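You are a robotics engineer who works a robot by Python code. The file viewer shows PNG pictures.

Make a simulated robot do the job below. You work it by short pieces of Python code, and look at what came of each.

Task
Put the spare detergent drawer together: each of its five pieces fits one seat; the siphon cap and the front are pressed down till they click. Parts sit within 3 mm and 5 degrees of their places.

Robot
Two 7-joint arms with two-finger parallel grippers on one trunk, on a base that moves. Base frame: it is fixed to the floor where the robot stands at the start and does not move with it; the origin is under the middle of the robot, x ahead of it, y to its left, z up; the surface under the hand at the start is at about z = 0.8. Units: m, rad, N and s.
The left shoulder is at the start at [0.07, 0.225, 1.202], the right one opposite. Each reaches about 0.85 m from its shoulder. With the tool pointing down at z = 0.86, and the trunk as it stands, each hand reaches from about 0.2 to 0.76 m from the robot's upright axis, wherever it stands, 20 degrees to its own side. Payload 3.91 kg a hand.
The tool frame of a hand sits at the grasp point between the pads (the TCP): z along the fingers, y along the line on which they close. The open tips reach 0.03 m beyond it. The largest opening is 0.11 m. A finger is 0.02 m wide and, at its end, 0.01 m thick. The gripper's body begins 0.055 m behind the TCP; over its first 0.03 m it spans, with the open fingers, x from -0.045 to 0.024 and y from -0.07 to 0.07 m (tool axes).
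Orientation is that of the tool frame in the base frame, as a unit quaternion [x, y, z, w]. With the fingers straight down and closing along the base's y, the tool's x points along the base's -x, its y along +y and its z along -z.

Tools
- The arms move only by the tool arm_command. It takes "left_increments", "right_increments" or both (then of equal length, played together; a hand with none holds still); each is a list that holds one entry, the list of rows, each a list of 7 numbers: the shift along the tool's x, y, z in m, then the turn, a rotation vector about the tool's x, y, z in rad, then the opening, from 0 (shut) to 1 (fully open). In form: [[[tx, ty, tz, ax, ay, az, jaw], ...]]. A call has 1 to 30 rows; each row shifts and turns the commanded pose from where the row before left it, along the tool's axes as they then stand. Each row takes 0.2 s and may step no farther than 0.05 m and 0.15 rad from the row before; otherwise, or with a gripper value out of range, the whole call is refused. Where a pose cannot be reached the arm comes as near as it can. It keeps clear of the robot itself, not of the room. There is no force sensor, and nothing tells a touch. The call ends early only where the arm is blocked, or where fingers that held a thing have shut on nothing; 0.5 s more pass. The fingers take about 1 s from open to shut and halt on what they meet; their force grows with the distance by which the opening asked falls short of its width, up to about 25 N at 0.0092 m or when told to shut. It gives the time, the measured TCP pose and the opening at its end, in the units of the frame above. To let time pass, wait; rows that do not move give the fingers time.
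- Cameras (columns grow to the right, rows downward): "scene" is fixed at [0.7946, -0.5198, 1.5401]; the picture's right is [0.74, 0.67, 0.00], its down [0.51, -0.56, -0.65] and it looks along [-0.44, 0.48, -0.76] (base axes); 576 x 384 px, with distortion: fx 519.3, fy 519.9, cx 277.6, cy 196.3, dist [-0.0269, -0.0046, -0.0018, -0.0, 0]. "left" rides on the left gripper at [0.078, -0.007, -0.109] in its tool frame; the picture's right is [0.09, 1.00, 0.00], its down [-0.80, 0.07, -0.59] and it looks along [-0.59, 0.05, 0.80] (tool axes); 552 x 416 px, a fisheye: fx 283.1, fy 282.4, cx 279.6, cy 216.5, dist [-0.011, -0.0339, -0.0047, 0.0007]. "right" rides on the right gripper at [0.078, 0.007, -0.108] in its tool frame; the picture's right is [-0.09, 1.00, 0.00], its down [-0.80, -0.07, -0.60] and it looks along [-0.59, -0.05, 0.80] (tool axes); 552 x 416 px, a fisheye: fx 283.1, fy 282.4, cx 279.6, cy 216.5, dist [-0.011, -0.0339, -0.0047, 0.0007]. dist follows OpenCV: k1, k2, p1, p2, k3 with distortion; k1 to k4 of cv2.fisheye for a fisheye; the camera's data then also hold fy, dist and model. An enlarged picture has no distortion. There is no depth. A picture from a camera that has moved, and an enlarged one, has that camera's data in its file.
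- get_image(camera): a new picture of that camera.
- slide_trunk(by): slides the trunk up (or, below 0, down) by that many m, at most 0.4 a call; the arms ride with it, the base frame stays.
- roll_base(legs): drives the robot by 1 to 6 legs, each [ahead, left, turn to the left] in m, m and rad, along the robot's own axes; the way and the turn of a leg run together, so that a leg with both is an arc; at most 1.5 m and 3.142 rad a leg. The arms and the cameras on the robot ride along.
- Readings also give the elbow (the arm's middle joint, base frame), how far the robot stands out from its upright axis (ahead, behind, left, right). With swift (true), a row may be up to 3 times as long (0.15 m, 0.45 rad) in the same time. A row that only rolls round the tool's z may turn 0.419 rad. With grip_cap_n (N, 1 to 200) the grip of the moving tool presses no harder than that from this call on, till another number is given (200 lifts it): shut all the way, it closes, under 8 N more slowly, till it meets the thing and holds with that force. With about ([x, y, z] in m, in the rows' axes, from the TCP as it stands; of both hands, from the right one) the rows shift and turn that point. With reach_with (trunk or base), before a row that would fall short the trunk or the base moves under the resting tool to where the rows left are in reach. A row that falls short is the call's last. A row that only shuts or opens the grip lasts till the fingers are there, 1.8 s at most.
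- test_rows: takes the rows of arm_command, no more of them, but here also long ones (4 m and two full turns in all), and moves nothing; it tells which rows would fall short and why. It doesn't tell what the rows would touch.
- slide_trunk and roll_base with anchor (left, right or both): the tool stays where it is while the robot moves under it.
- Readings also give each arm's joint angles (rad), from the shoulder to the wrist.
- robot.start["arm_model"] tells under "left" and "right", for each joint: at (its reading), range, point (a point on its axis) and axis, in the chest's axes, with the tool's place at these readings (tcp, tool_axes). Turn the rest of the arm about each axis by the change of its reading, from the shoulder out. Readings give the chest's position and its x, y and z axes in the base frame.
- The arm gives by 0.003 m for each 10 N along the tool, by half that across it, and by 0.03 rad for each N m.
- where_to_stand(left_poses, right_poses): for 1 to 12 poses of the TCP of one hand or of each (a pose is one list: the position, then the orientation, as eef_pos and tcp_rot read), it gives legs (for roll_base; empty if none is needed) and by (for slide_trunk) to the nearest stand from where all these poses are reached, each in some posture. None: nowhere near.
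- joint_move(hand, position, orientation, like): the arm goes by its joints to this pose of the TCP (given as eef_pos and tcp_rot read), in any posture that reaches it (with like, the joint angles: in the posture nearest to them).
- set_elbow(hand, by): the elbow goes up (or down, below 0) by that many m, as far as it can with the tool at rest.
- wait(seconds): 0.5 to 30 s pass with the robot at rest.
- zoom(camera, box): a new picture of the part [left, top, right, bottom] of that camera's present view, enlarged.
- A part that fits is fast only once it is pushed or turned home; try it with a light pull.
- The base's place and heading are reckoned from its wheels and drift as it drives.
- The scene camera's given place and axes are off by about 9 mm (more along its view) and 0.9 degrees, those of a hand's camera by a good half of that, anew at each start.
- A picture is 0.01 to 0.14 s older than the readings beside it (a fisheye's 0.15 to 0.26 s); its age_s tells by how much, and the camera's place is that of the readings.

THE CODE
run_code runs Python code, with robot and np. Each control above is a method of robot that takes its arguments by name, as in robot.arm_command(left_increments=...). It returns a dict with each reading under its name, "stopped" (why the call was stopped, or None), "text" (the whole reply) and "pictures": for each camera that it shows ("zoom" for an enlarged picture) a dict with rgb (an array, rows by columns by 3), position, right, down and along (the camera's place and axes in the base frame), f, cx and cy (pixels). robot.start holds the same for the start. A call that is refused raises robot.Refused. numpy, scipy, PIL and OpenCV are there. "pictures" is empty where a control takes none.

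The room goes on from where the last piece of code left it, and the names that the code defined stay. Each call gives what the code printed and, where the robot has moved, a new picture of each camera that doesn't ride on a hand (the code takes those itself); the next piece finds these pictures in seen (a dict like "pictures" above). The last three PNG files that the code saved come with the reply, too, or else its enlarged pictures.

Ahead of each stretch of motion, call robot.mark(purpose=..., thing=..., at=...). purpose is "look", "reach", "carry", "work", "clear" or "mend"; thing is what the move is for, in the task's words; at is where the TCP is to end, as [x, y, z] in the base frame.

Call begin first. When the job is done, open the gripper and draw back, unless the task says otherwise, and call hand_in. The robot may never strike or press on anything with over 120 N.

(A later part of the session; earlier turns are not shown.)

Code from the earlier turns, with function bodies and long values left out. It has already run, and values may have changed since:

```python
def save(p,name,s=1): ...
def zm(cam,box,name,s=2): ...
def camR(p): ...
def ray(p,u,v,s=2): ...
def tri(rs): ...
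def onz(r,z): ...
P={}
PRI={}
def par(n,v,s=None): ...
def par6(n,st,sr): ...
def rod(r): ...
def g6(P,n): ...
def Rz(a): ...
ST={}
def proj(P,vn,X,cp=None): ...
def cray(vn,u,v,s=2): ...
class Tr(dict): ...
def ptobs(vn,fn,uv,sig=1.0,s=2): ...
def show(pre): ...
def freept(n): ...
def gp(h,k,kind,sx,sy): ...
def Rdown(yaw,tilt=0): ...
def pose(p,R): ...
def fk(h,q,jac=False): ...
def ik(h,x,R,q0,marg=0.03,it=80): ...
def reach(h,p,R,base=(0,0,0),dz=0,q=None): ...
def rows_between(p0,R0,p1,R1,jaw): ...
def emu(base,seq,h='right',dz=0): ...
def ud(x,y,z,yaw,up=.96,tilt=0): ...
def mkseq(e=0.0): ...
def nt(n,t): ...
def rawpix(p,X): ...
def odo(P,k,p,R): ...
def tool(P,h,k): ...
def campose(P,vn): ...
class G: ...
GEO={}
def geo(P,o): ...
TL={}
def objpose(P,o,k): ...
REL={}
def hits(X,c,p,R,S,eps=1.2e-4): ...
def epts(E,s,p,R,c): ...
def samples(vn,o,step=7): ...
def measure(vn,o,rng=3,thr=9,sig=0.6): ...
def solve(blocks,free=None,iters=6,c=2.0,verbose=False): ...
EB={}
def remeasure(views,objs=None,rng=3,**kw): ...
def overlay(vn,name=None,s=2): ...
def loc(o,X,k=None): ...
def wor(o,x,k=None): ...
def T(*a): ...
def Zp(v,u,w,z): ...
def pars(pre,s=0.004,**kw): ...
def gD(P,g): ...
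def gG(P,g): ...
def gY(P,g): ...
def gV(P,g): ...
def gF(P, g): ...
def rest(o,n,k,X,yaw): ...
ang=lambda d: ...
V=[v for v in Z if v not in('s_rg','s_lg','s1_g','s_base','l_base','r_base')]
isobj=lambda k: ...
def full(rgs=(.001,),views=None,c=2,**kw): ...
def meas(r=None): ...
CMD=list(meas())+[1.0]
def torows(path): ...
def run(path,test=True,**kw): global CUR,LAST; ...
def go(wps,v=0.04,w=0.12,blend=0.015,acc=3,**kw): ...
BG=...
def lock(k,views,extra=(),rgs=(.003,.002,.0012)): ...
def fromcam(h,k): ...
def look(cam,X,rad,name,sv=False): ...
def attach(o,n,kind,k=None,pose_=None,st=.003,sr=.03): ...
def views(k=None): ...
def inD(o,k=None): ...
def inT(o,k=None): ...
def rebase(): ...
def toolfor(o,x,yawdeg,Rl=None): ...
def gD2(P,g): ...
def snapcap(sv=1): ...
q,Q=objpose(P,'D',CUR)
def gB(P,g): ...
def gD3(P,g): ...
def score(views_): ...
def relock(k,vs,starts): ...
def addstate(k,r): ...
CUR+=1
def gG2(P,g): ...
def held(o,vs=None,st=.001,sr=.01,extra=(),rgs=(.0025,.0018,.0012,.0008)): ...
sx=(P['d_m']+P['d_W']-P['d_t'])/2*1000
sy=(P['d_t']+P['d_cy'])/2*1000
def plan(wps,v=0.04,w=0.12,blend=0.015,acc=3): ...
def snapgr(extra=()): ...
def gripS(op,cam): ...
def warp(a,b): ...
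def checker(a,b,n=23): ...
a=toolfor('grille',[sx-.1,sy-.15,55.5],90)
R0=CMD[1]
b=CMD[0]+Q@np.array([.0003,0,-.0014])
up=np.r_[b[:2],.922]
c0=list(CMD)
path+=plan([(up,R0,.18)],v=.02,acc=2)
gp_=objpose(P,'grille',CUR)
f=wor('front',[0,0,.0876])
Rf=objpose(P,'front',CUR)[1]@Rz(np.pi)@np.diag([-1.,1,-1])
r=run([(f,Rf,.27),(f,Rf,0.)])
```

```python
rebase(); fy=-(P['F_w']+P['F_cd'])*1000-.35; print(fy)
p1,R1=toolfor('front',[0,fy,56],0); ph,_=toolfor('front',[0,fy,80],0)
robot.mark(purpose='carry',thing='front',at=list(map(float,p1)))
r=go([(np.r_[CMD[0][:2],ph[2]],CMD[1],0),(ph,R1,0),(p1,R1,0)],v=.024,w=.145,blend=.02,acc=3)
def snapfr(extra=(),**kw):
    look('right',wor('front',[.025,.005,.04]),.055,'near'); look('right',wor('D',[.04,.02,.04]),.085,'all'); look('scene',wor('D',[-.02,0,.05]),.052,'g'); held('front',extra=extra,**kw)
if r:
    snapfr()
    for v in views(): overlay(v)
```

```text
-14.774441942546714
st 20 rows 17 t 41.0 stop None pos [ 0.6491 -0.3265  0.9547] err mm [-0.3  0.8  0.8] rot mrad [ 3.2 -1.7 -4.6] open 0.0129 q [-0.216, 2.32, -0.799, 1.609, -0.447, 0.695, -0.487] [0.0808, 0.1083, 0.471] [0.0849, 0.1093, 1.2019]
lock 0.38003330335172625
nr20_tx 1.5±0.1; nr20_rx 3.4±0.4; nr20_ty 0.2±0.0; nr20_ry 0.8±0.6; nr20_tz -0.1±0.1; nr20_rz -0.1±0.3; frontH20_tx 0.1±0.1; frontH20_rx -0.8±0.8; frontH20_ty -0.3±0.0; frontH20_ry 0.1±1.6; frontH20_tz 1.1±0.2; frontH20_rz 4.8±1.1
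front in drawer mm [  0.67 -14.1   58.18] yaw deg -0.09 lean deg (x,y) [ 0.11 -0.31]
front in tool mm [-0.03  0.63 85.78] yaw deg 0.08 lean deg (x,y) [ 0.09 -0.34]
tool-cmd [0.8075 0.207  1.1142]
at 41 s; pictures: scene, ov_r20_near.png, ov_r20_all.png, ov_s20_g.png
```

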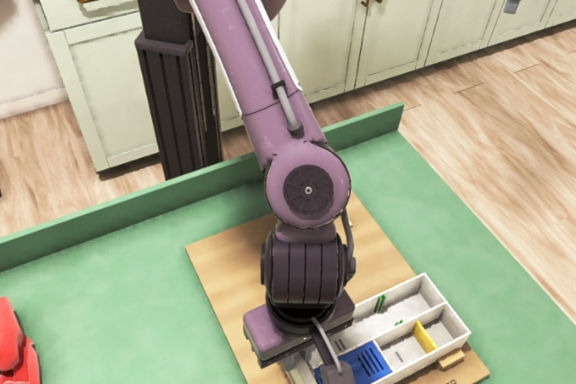

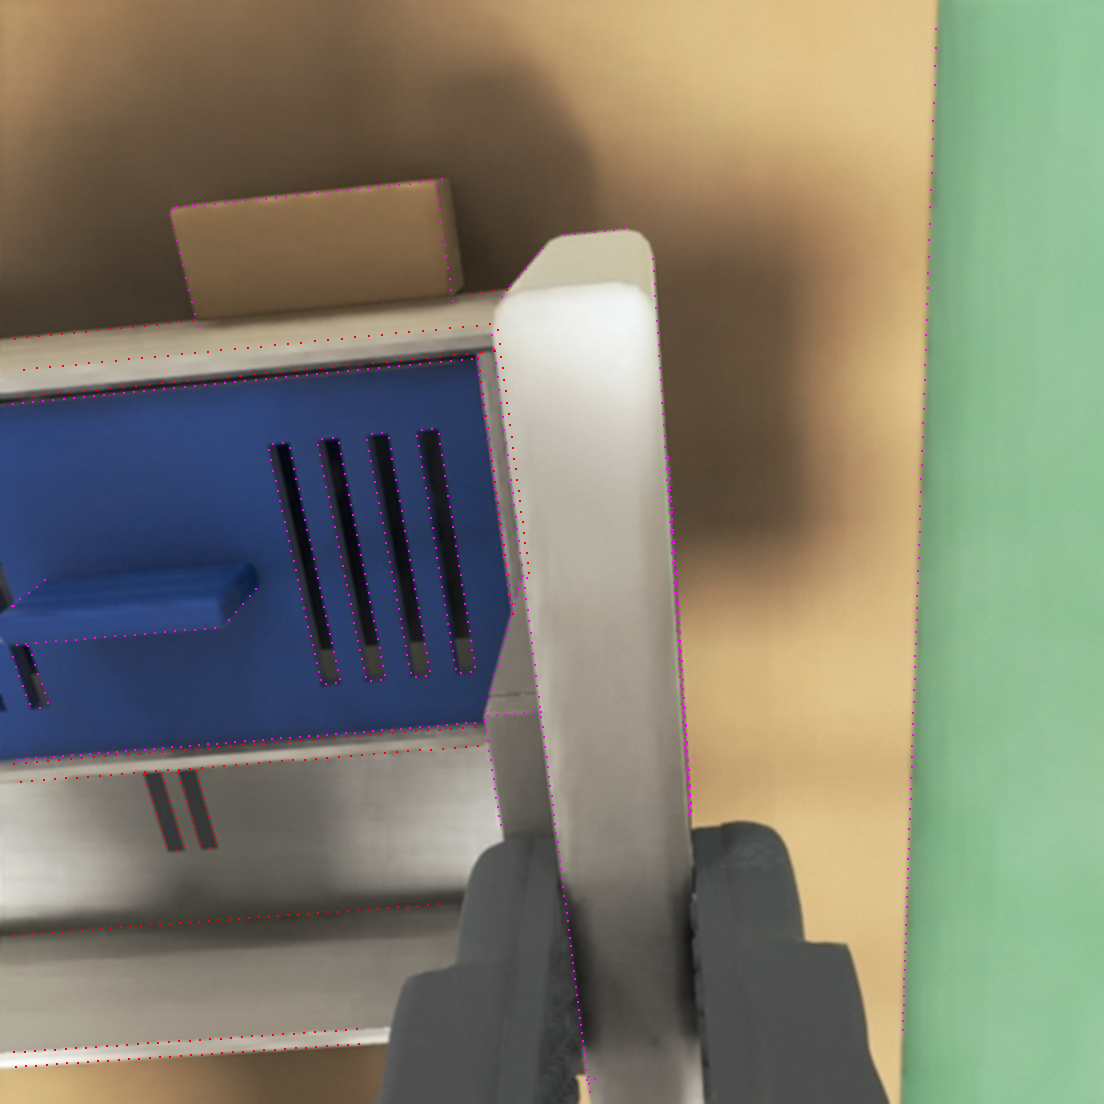

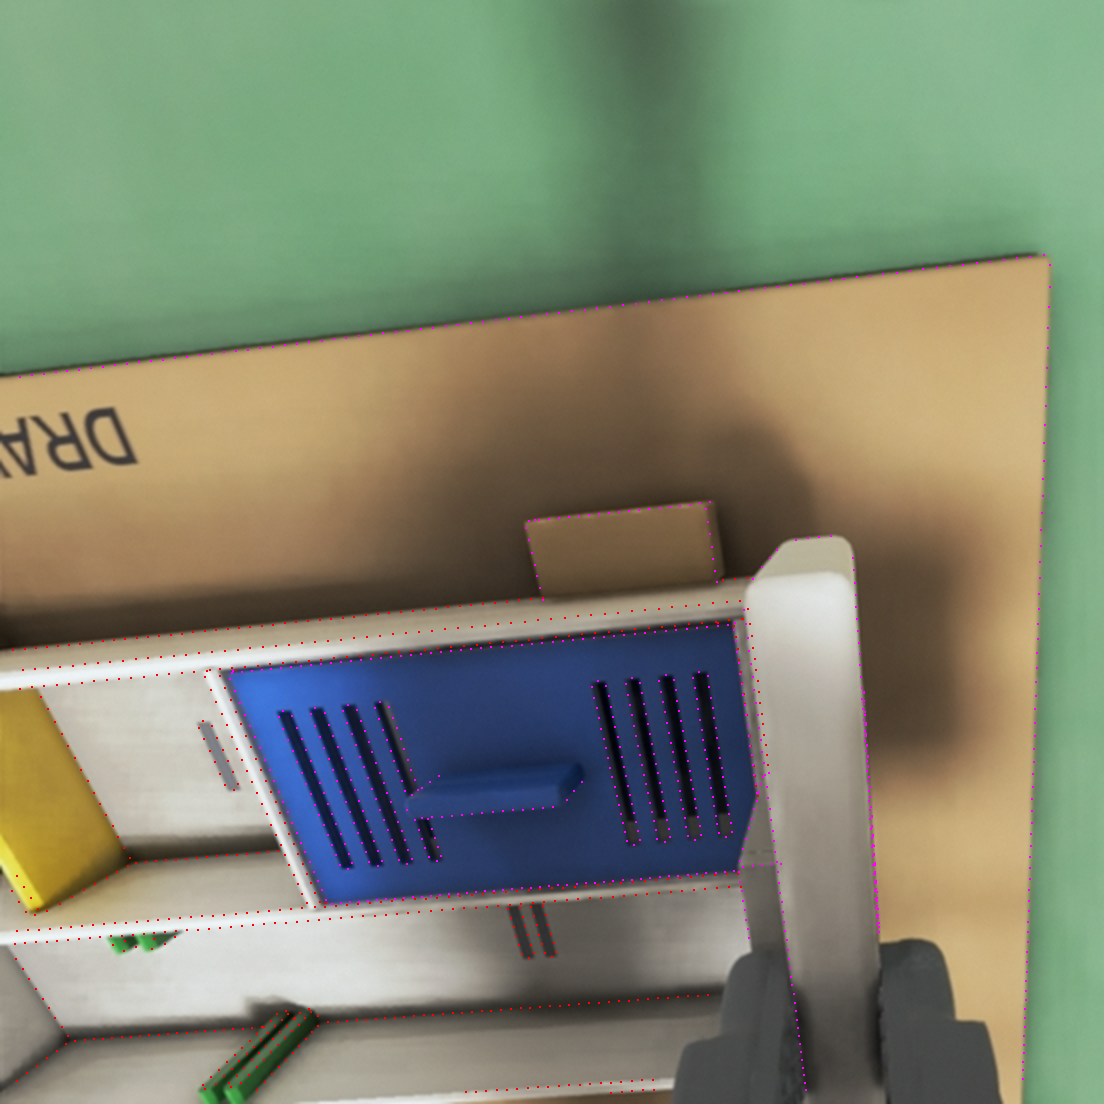

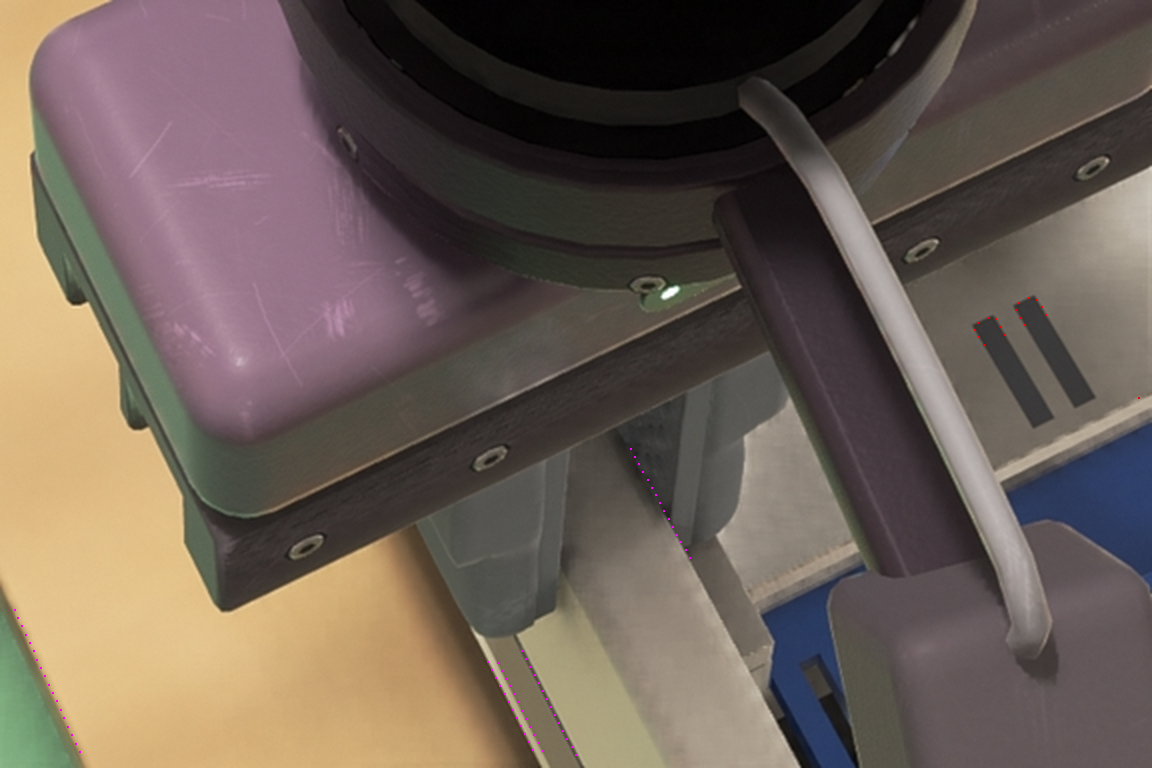

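```python
BG+=[ptobs('s20_g',gp('right',20,*a),uv,1.2) for a,uv in [(('2',1,1),(306,547)),(('1',1,1),(490,458)),(('1',1,-1),(921,250)),(('2',1,-1),(1092,168))]]
print(full((.0008,.0006),views()+views(19)+views(18))); inD('front');inT('front');inT('front',19);inD('front',19); show(('F_','d_T','d_n','right')); print([b(P) for b in BG[-4:]])
rebase(); fy=-(P['F_w']+P['F_cd'])*1000-.3; pf=loc('D',objpose(P,'front',CUR)[0])*1000
if abs(pf[0]-.67)<.5 and abs(pf[1]+14.1)<.5:
    a=toolfor('front',[.3,fy,54.5],0); b=toolfor('front',[.3,fy,42],0)
    robot.mark(purpose='carry',thing='front',at=list(map(float,b[0])))
    r=go([(*a,0),(*b,0)],v=.0035,blend=0,acc=2); print(r['chest axes'][2])
    snapfr(); overlay(views()[0]); overlay(views()[2])
```

```text
0.3523215518298664
front in drawer mm [  0.53 -14.14  58.06] yaw deg -0.09 lean deg (x,y) [ 0.01 -0.3 ]
front in tool mm [ 0.01  0.56 86.08] yaw deg 0.09 lean deg (x,y) [ 0.08 -0.32]
front in tool mm [-0.13  0.19 87.06] yaw deg 0.38 lean deg (x,y) [ 0.08 -0.25]
front in drawer mm [-102.09   27.23    0.39] yaw deg -83.52 lean deg (x,y) [0.61 0.17]
right_tx 0.4±0.1; right_rx 5.8±0.6; right_ty 5.5±0.2; right_ry 2.9±0.7; right_tz 0.0±0.3; right_rz -1.0±0.8; d_Tw 18.0±0.0; d_T0 4.0±0.0; d_T1 7.5±0.0; d_Th 48.0±0.1; d_Tc 3.3±0.1; d_Tb 6.4±0.1; d_nw 9.0±0.0; d_nh 50.0±0.1; F_l 63.8±0.1; F_w 6.8±0.0; F_h 71.3±0.1; F_r 2.7±0.1; F_cw 24.0±0.0; F_cd 7.6±0.0; F_ch 54.9±0.1; F_sw 9.5±0.0; F_sh 49.4±0.1; F_sb 1.9±0.1; F_kw 40.1±0.1; F_k0 9.2±0.1; F_k1 26.6±0.1
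[array([-1.0769,  0.0677]), array([-0.6661,  0.1485]), array([0.2334, 0.1707]), array([ 0.5137, -0.0021])]
st 21 rows 6 t 42.4 stop None pos [ 0.6482 -0.3271  0.9389] err mm [-1.2 -0.1 -0.2] rot mrad [-1.8  3.2  7. ] open 0.0129 q [-0.248, 2.29, -0.785, 1.602, -0.443, 0.663, -0.489] [0.0808, 0.1083, 0.471] [0.0839, 0.1089, 1.2014]
[0.0044, -0.0002, 1.0]
lock 0.357939081093711
nr21_tx 1.4±0.1; nr21_rx 1.1±0.4; nr21_ty -0.0±0.0; nr21_ry -0.3±0.7; nr21_tz 1.1±0.1; nr21_rz -1.1±0.3; frontH21_tx -0.0±0.1; frontH21_rx 0.1±1.0; frontH21_ty -0.0±0.0; frontH21_ry 0.3±1.8; frontH21_tz 0.2±0.3; frontH21_rz 0.8±1.1
front in drawer mm [  0.17 -15.5   42.63] yaw deg 0.25 lean deg (x,y) [0.13 0.09]
front in tool mm [ 0.    0.56 85.84] yaw deg 0.04 lean deg (x,y) [ 0.1  -0.31]
tool-cmd [-0.2005 -0.6277  0.3847]
at 42 s; pictures: scene, ov_r21_near.png, ov_s21_g.png
```

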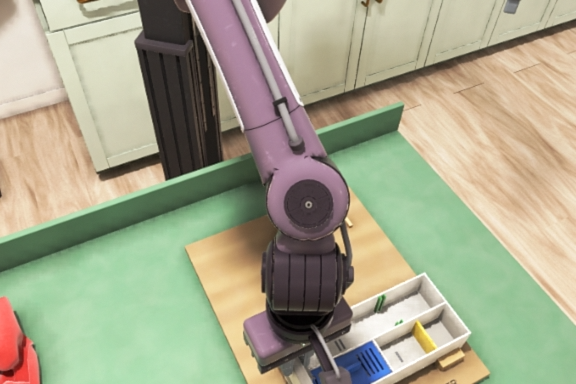

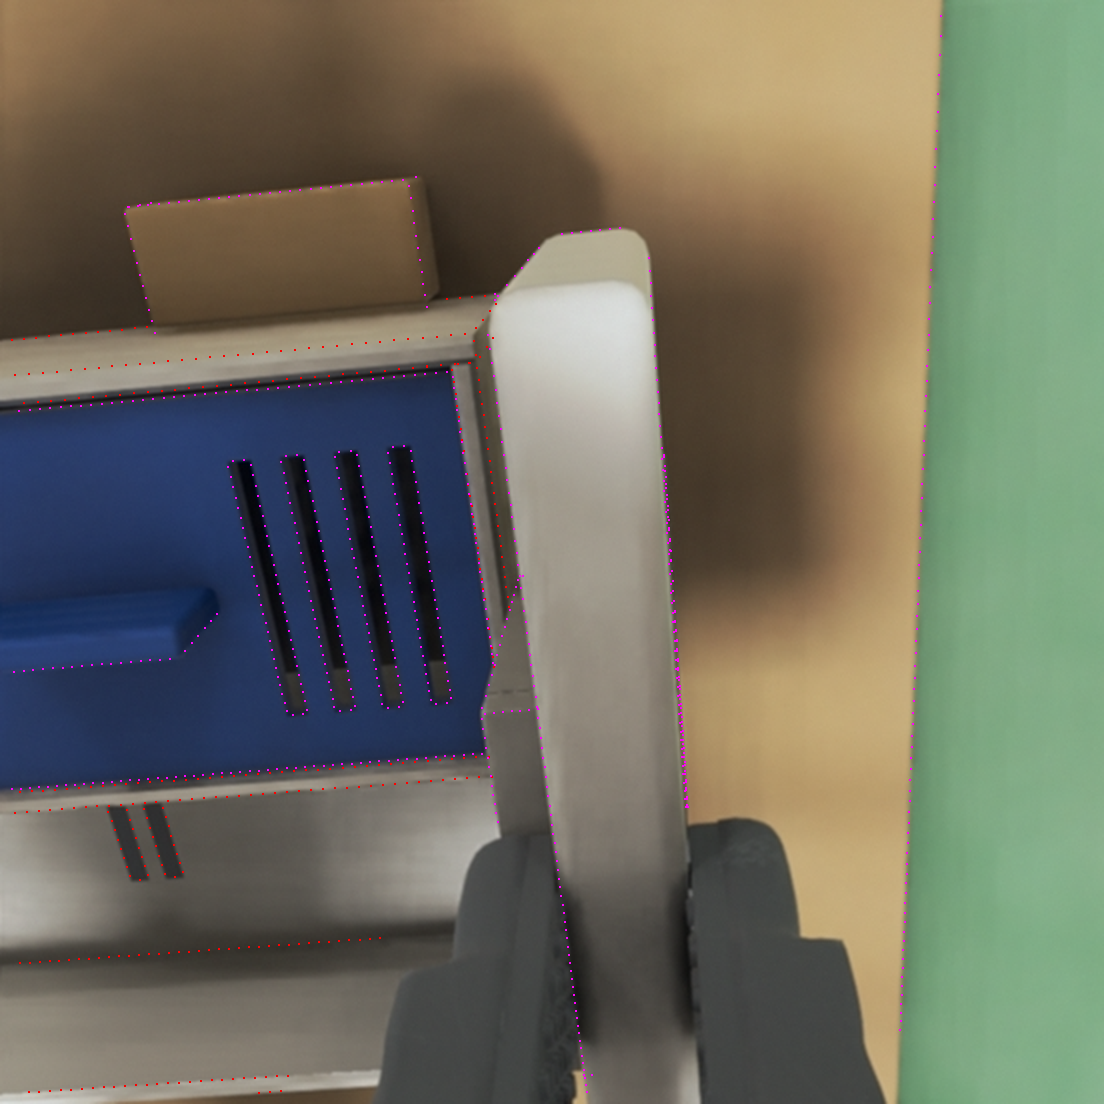

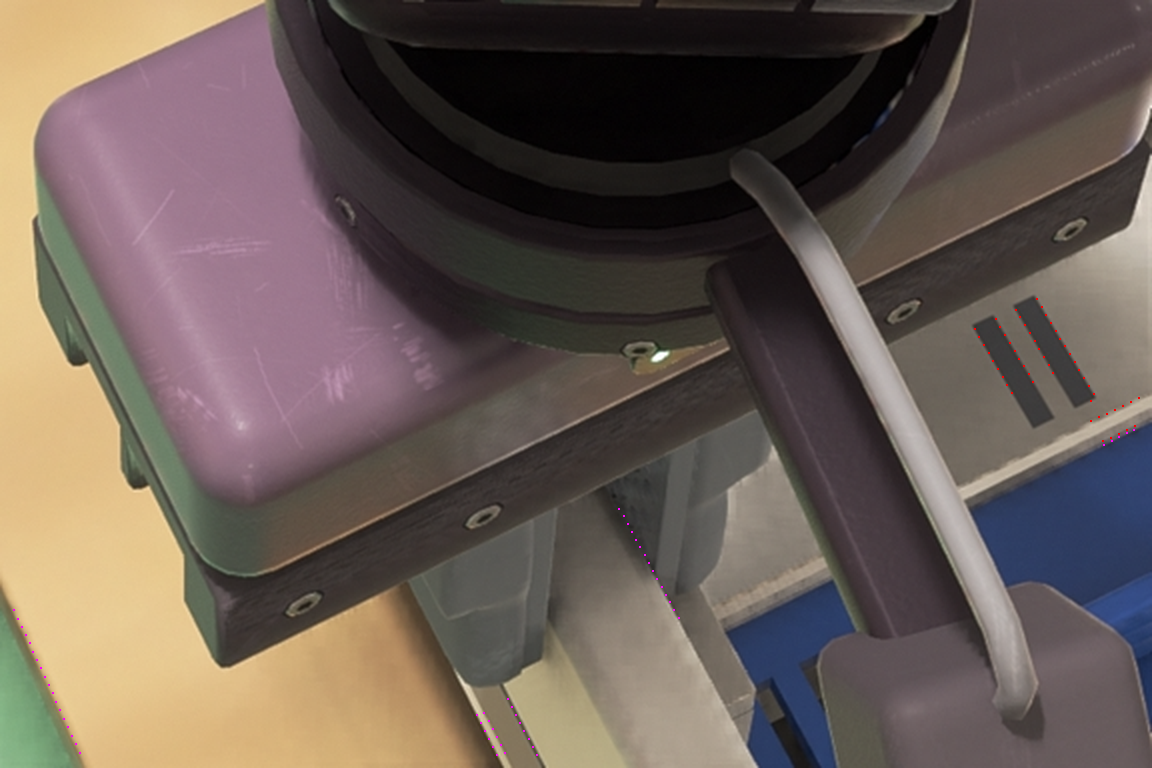

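```python
rebase(); Q=objpose(P,'D',CUR)[1]; p0=CMD[0].copy(); R1=Rz(-.003)@CMD[1]
a=p0+Q@np.array([0,.0003,-.034]); b=p0+Q@np.array([0,.0003,-.049])
robot.mark(purpose='work',thing='front',at=list(map(float,b)))
path=[(p0+(a-p0)*s,R1,0.) for s in(.1,.3,.55,.8,1)]+[(a+(b-a)*s,R1,0.) for s in(.33,.62,.86,1)]
r=run(path); print(r['chest axes'][2])
snapfr(); overlay(views()[0]); overlay(views()[2]); overlay(look('scene',wor('B',[.02,.19,.03]),.06,'back'))
```

```text
st 22 rows 9 t 44.5 stop None pos [ 0.6488 -0.3273  0.8989] err mm [-0.5  0.   8.4] rot mrad [-3.4 -0.8  4.4] open 0.0129 q [-0.36, 2.203, -0.726, 1.55, -0.408, 0.606, -0.478] [0.0807, 0.1083, 0.471] [0.082, 0.1109, 1.2024]
[0.0014, 0.0016, 1.0]
lock 0.5750496967498623
nr22_tx -1.0±0.1; nr22_rx 13.0±0.6; nr22_ty -1.0±0.0; nr22_ry -16.0±0.9; nr22_tz -2.1±0.1; nr22_rz -4.3±0.4; frontH22_tx -0.1±0.1; frontH22_rx 1.5±1.3; frontH22_ty 0.4±0.0; frontH22_ry 0.7±2.2; frontH22_tz -1.0±0.4; frontH22_rz -4.7±1.1
front in drawer mm [ -0.29 -16.64  -0.5 ] yaw deg -0.33 lean deg (x,y) [-0.54 -0.68]
front in tool mm [-0.08  0.14 86.79] yaw deg 0.31 lean deg (x,y) [ 0.14 -0.23]
tool-cmd [-2.4072 -2.1494  6.8096]
at 45 s; pictures: scene, ov_r22_near.png, ov_s22_g.png, ov_s22_back.png
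```

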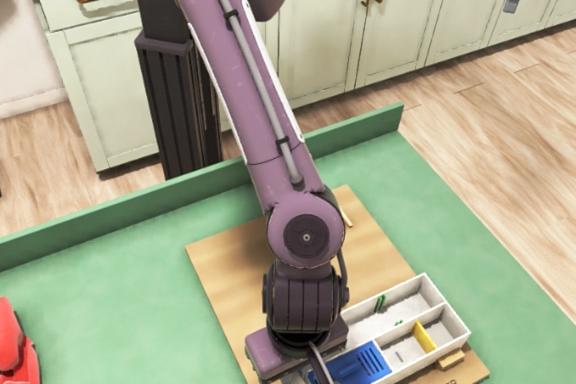

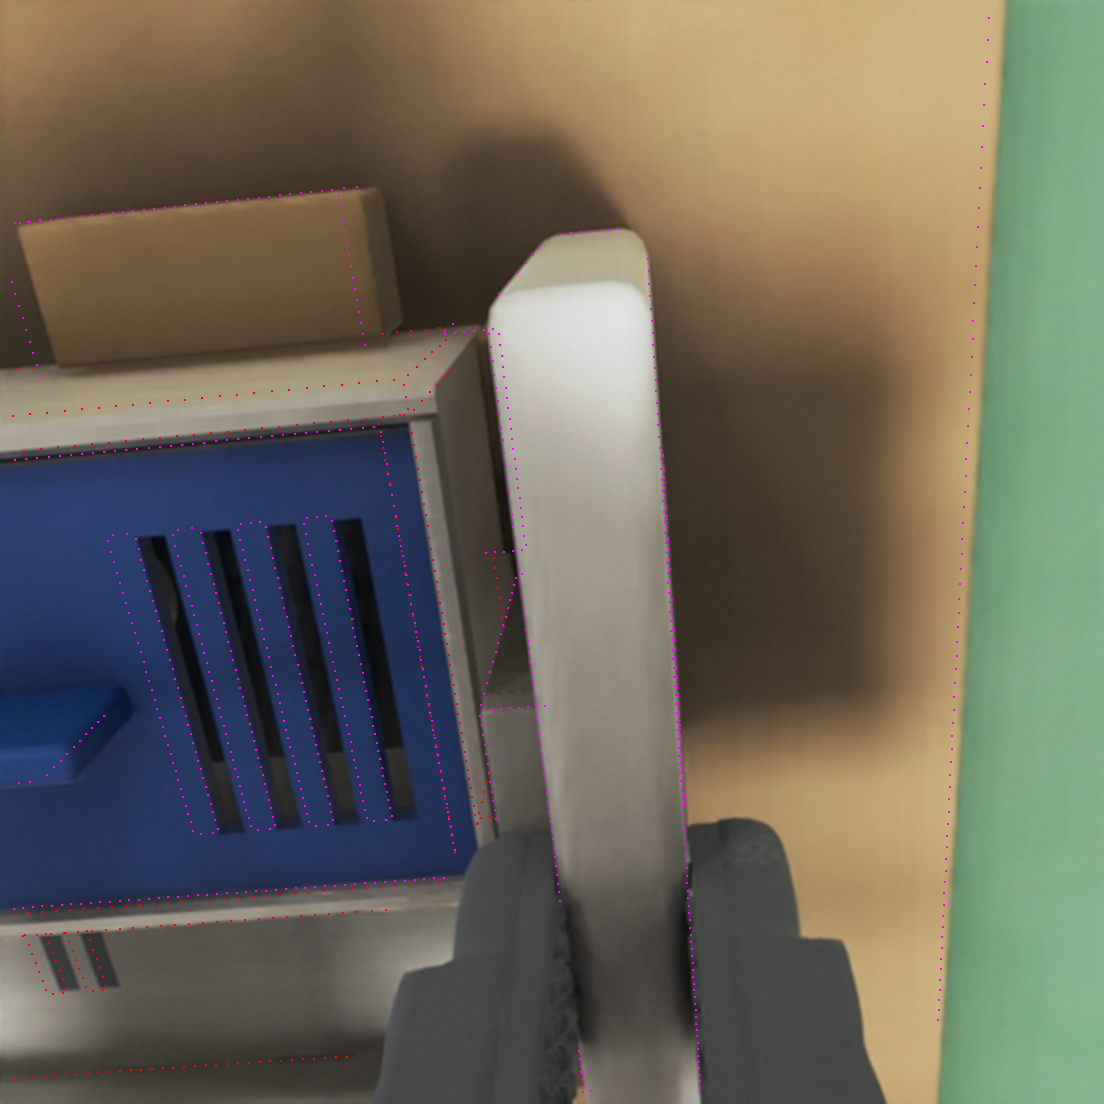

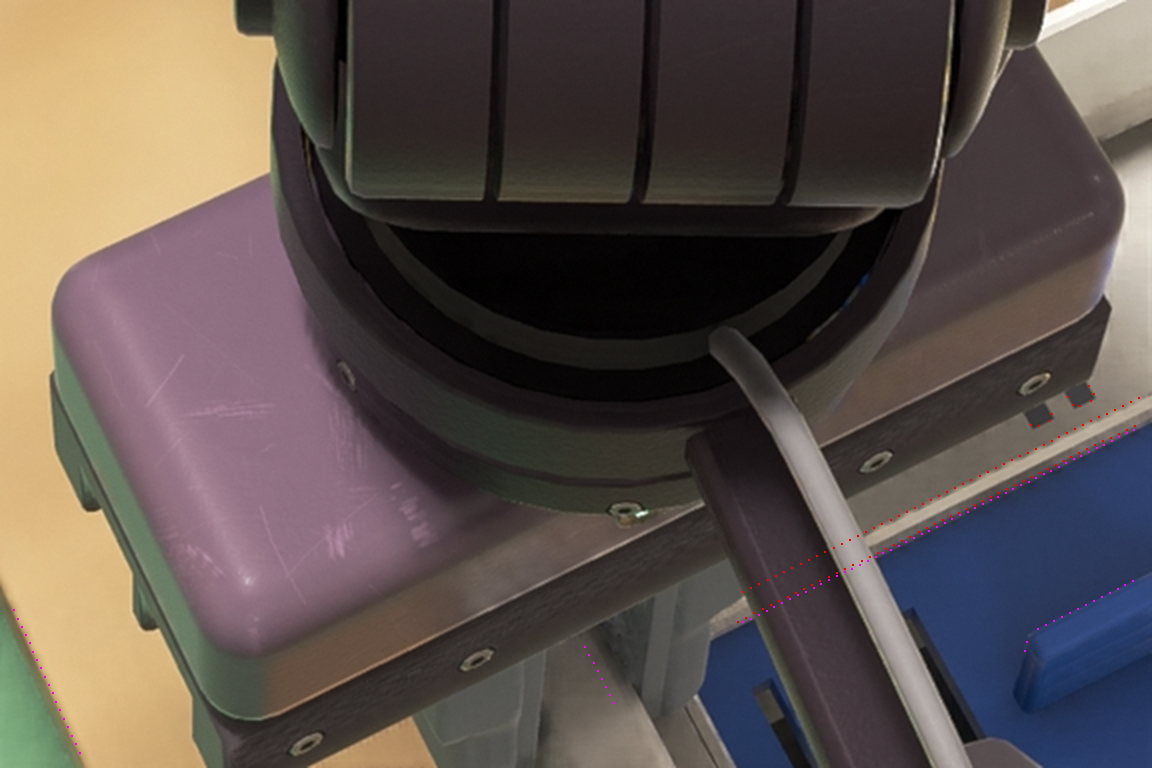

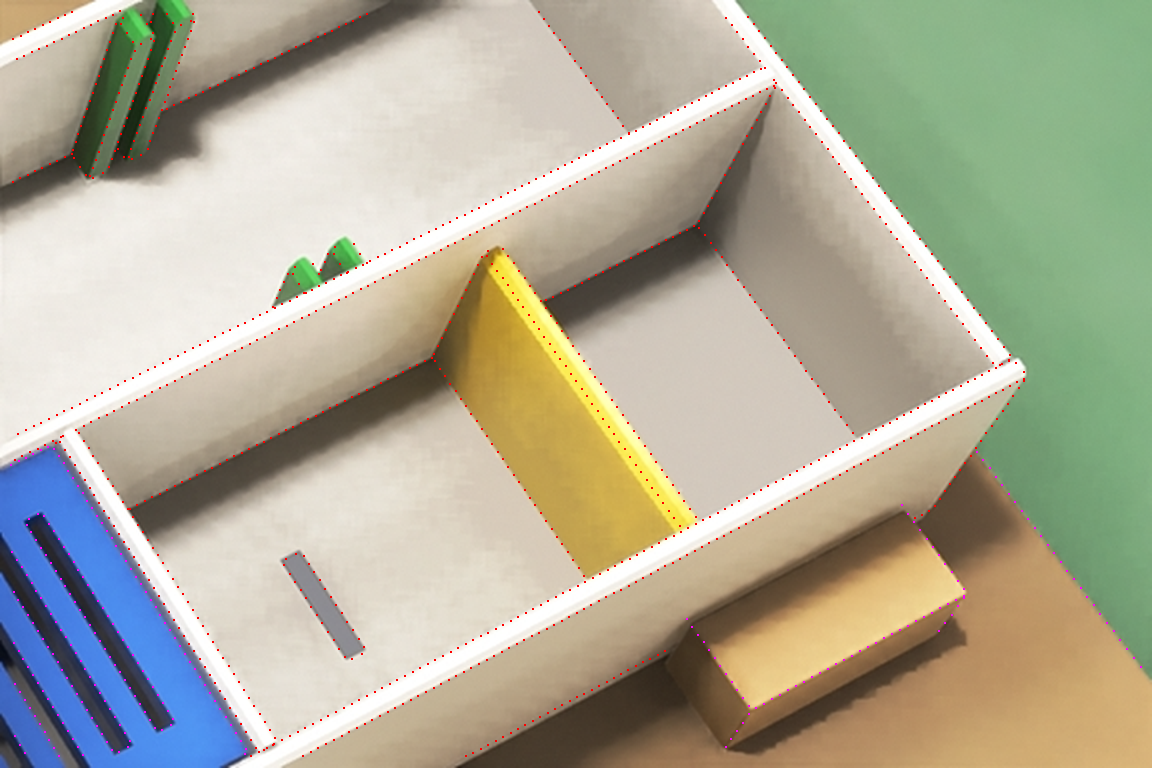

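```python
def rlock(k=None):
    k=CUR if k is None else k; vs=[v for v in views(k) if v[0]=='r']; d=.0015
    relock(k,vs,[(0,0,0),(d,0,0),(-d,0,0),(0,d,0),(0,-d,0),(d,d,0),(0,0,d),(0,0,-d)])
    for a in 'xyz': PRI['nr%d_t%s'%(k,a)]=(0,.001)
rlock(); held('front',rgs=(.001,.0008),st=.0003,sr=.003); overlay(views()[0])
for k in(20,21,22): print(k,loc('D',tool(P,'right',k)[0])*1000)
```

```text
['r22_near', 'r22_all'] 854
nr22_tx 1.2±0.1; nr22_rx 3.8±0.6; nr22_ty 1.4±0.0; nr22_ry -1.2±0.9; nr22_tz -0.0±0.1; nr22_rz 0.3±0.3
lock 0.3935516425315376
nr22_tx 1.2±0.1; nr22_rx 4.0±0.4; nr22_ty 1.4±0.0; nr22_ry -0.9±0.7; nr22_tz -0.0±0.1; nr22_rz 0.4±0.3; frontH22_tx -0.0±0.1; frontH22_rx 0.6±1.1; frontH22_ty 0.0±0.0; frontH22_ry -0.3±1.6; frontH22_tz -0.2±0.2; frontH22_rz 0.4±1.0
front in drawer mm [ -0.02 -14.78   1.37] yaw deg -0.03 lean deg (x,y) [0.06 0.08]
front in tool mm [-0.09  0.13 86.95] yaw deg 0.29 lean deg (x,y) [ 0.12 -0.19]
tool-cmd [-0.1706  0.2403  8.8532]
20 [  0.4113 -14.5173 144.1365]
21 [  0.2165 -15.2837 128.4674]
22 [ -0.0293 -14.8123  88.3205]
at 45 s; pictures: ov_r22_near.png
```

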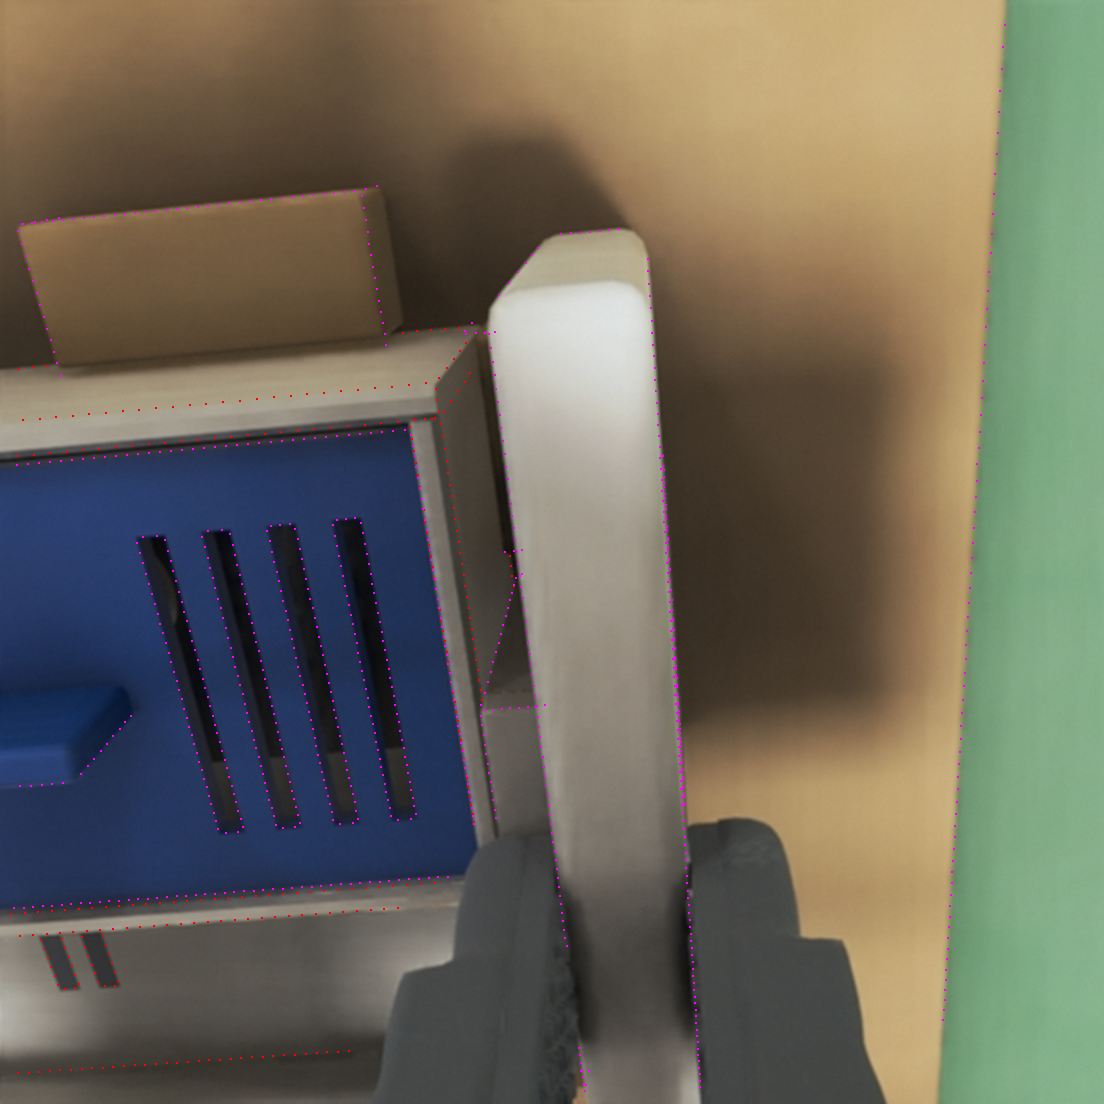

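```python
zpress=tool(P,'right',CUR)[0][2]; b=CMD[0]+[0,0,.0132]
robot.mark(purpose='work',thing='front',at=list(map(float,b)))
r=go([(b,CMD[1],0)],v=.0045,acc=2); print(r['chest axes'][2],(ST[CUR]['right'][0]-ST[22]['right'][0])*1000)
look('right',wor('front',[.025,.005,.04]),.055,'near'); look('right',wor('D',[.04,.02,.04]),.085,'all'); a=look('scene',wor('D',[.02,.09,.04]),.06,'g'); overlay(a)
checker('r22_near','r23_near',46)
vs=views()[:2]; k=CUR
for objs in(['B'],['grille','D']):
    for n in P:
        if n.startswith('nr%d_'%k): P[n]=P[n.replace('nr%d'%k,'nr22')]; PRI[n]=(P[n],.003 if '_t' in n else .006)
    for rg in(.002,.0015,.001,.0008):
        remeasure(vs,objs,rng=rg); solve([EB[(v,o)] for v in vs for o in objs if (v,o) in EB],free=lambda n:n.startswith('nr%d_'%k),c=3)
    print(objs,loc('D',tool(P,'right',k)[0])*1000); inD('front')
```

```text
st 23 rows 4 t 45.8 stop None pos [ 0.6483 -0.3267  0.9004] err mm [-1.   0.6 -3.3] rot mrad [-7.7 -2.1  4.4] open 0.0129 q [-0.332, 2.22, -0.745, 1.578, -0.412, 0.597, -0.473] [0.0809, 0.1083, 0.473] [0.0868, 0.1088, 1.203]
[0.0048, -0.0004, 1.0] [-0.1034  0.9861  1.2701]
['B'] [ -0.3279 -14.9194  89.4306]
front in drawer mm [ -0.14 -15.15   2.48] yaw deg -0.05 lean deg (x,y) [-0.06  0.26]
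['grille', 'D'] [ -0.164  -14.7799  87.9902]
front in drawer mm [ -0.05 -14.57   1.04] yaw deg -0.09 lean deg (x,y) [-0.02 -0.03]
at 46 s; pictures: scene, ov_s23_g.png, chk.png
```

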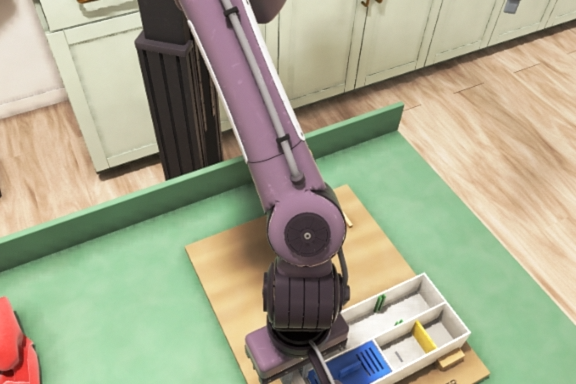

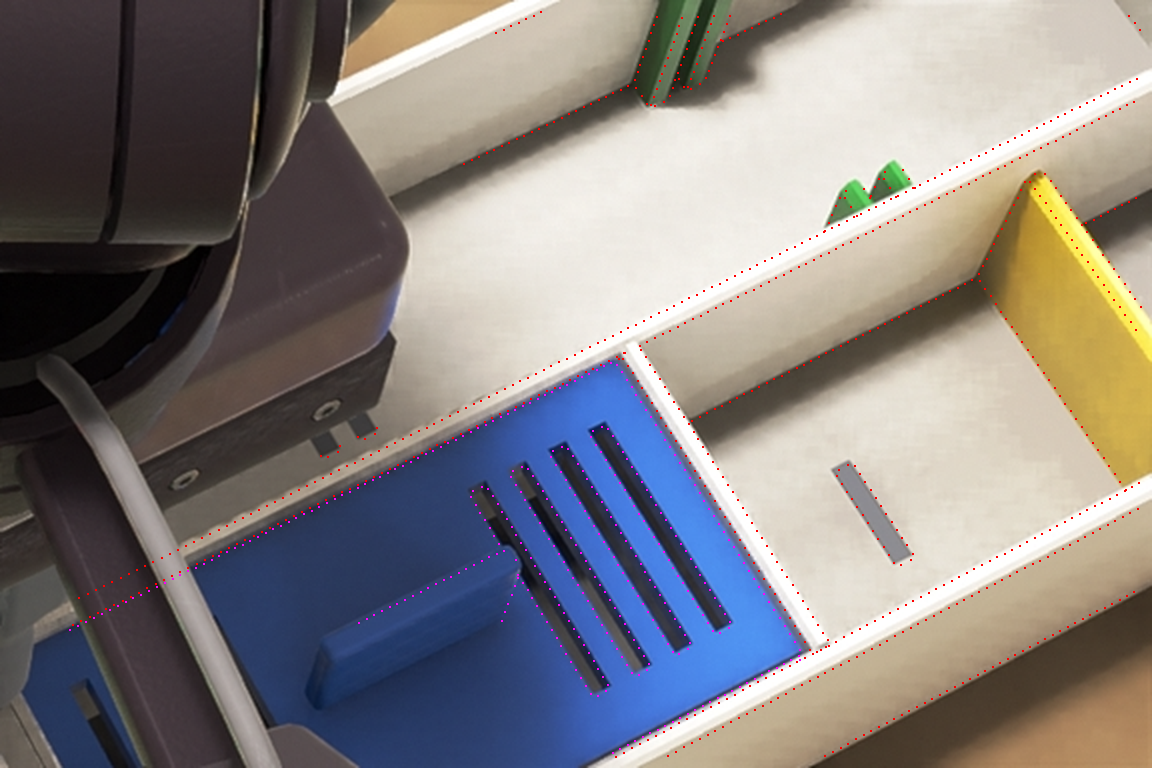

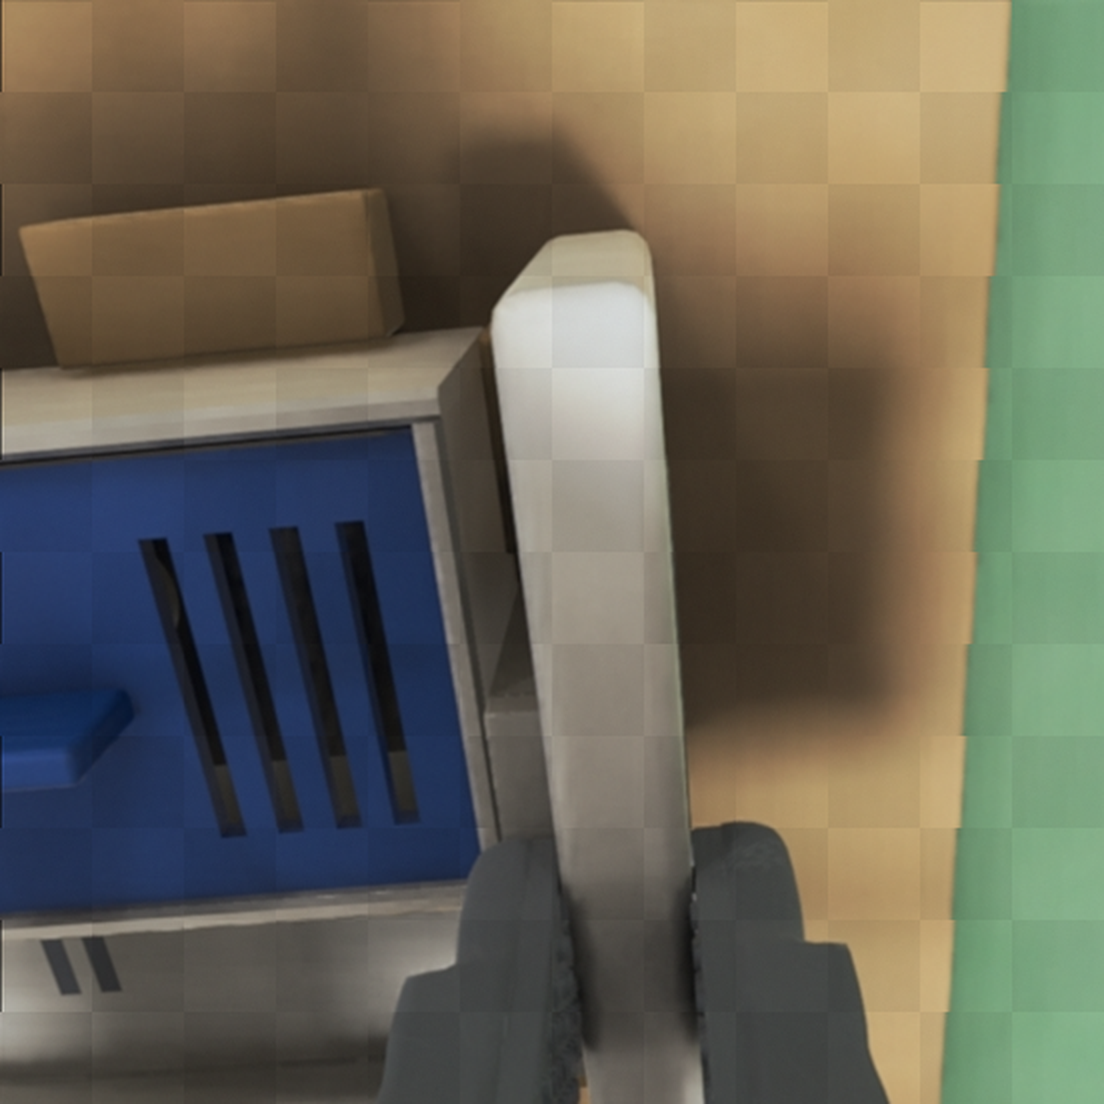

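```python
for v in views(23):
    V.remove(v)
    for o in GEO: EB.pop((v,o),None)
def objpose(P,o,k):
    kind,n=[e[1:] for e in TL[o] if e[0]<=k][-1]
    if kind=='none': return None
    if kind=='rest':
        W=rod([P['w_x'],P['w_y'],0]); c=np.array([.65,-.2,0])
        return c+W@(np.array([P[n+'_x'],P[n+'_y'],0])-c)+[0,0,P['zb']],W@Rz(P[n+'_yaw'])
    p,R=tool(P,'right',k) if kind=='held' else objpose(P,'B' if kind=='board' else 'D',k)
    t0,R0=REL[n]; t,dR=g6(P,n); return p+R@(t0+R0@t),R@R0@dR
p,R=objpose(P,'div',0); q,Q=objpose(P,'B',0)
REL['divB']=(Q.T@(p-q),Q.T@R); par6('divB',.004,.1); PRI['divB_tz']=(0,.0002); PRI['divB_ry']=(0,.003); TL['div']=[(0,'board','divB')]
P['divB_rx']=.06;P['divB_ty']=.0027
pars('v_',.002,tw=4,th=66,tb=46,tl=14)
for rg in(.002,.0015,.001,.001,.0008):
    remeasure(V,['div'],rng=rg); e=solve([b for (v,o),b in EB.items() if o=='div'],free=lambda n:n.startswith(('divB','v_')),c=3)
print(e); show(('divB','v_','d_h')); inD('div',12)
for v in['s_div','r13_div','l_div']: overlay(v)
```

```text
0.46228117552208187
d_h0 -194.7±0.2; d_h1 -135.1±0.1; d_ha 73.1±0.1; d_hb 87.2±0.1; d_hw 9.7±0.0; d_hh 13.9±0.0; v_l 24.7±0.0; v_w 1.5±0.0; v_h 46.2±0.2; v_tl 12.9±0.1; v_tw 3.4±0.0; v_tb 45.8±0.2; v_th 66.2±0.2; v_r 1.5±0.2; divB_tx -0.2±0.0; divB_rx 48.6±0.7; divB_ty 2.2±0.0; divB_ry -1.2±0.7; divB_tz 0.0±0.2; divB_rz 2.8±0.5
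div in drawer mm [-164.37   84.84    0.  ] yaw deg 0.09 lean deg (x,y) [-0.07 -2.78]
at 46 s; pictures: ov_s_div.png, ov_r13_div.png, ov_l_div.png
```

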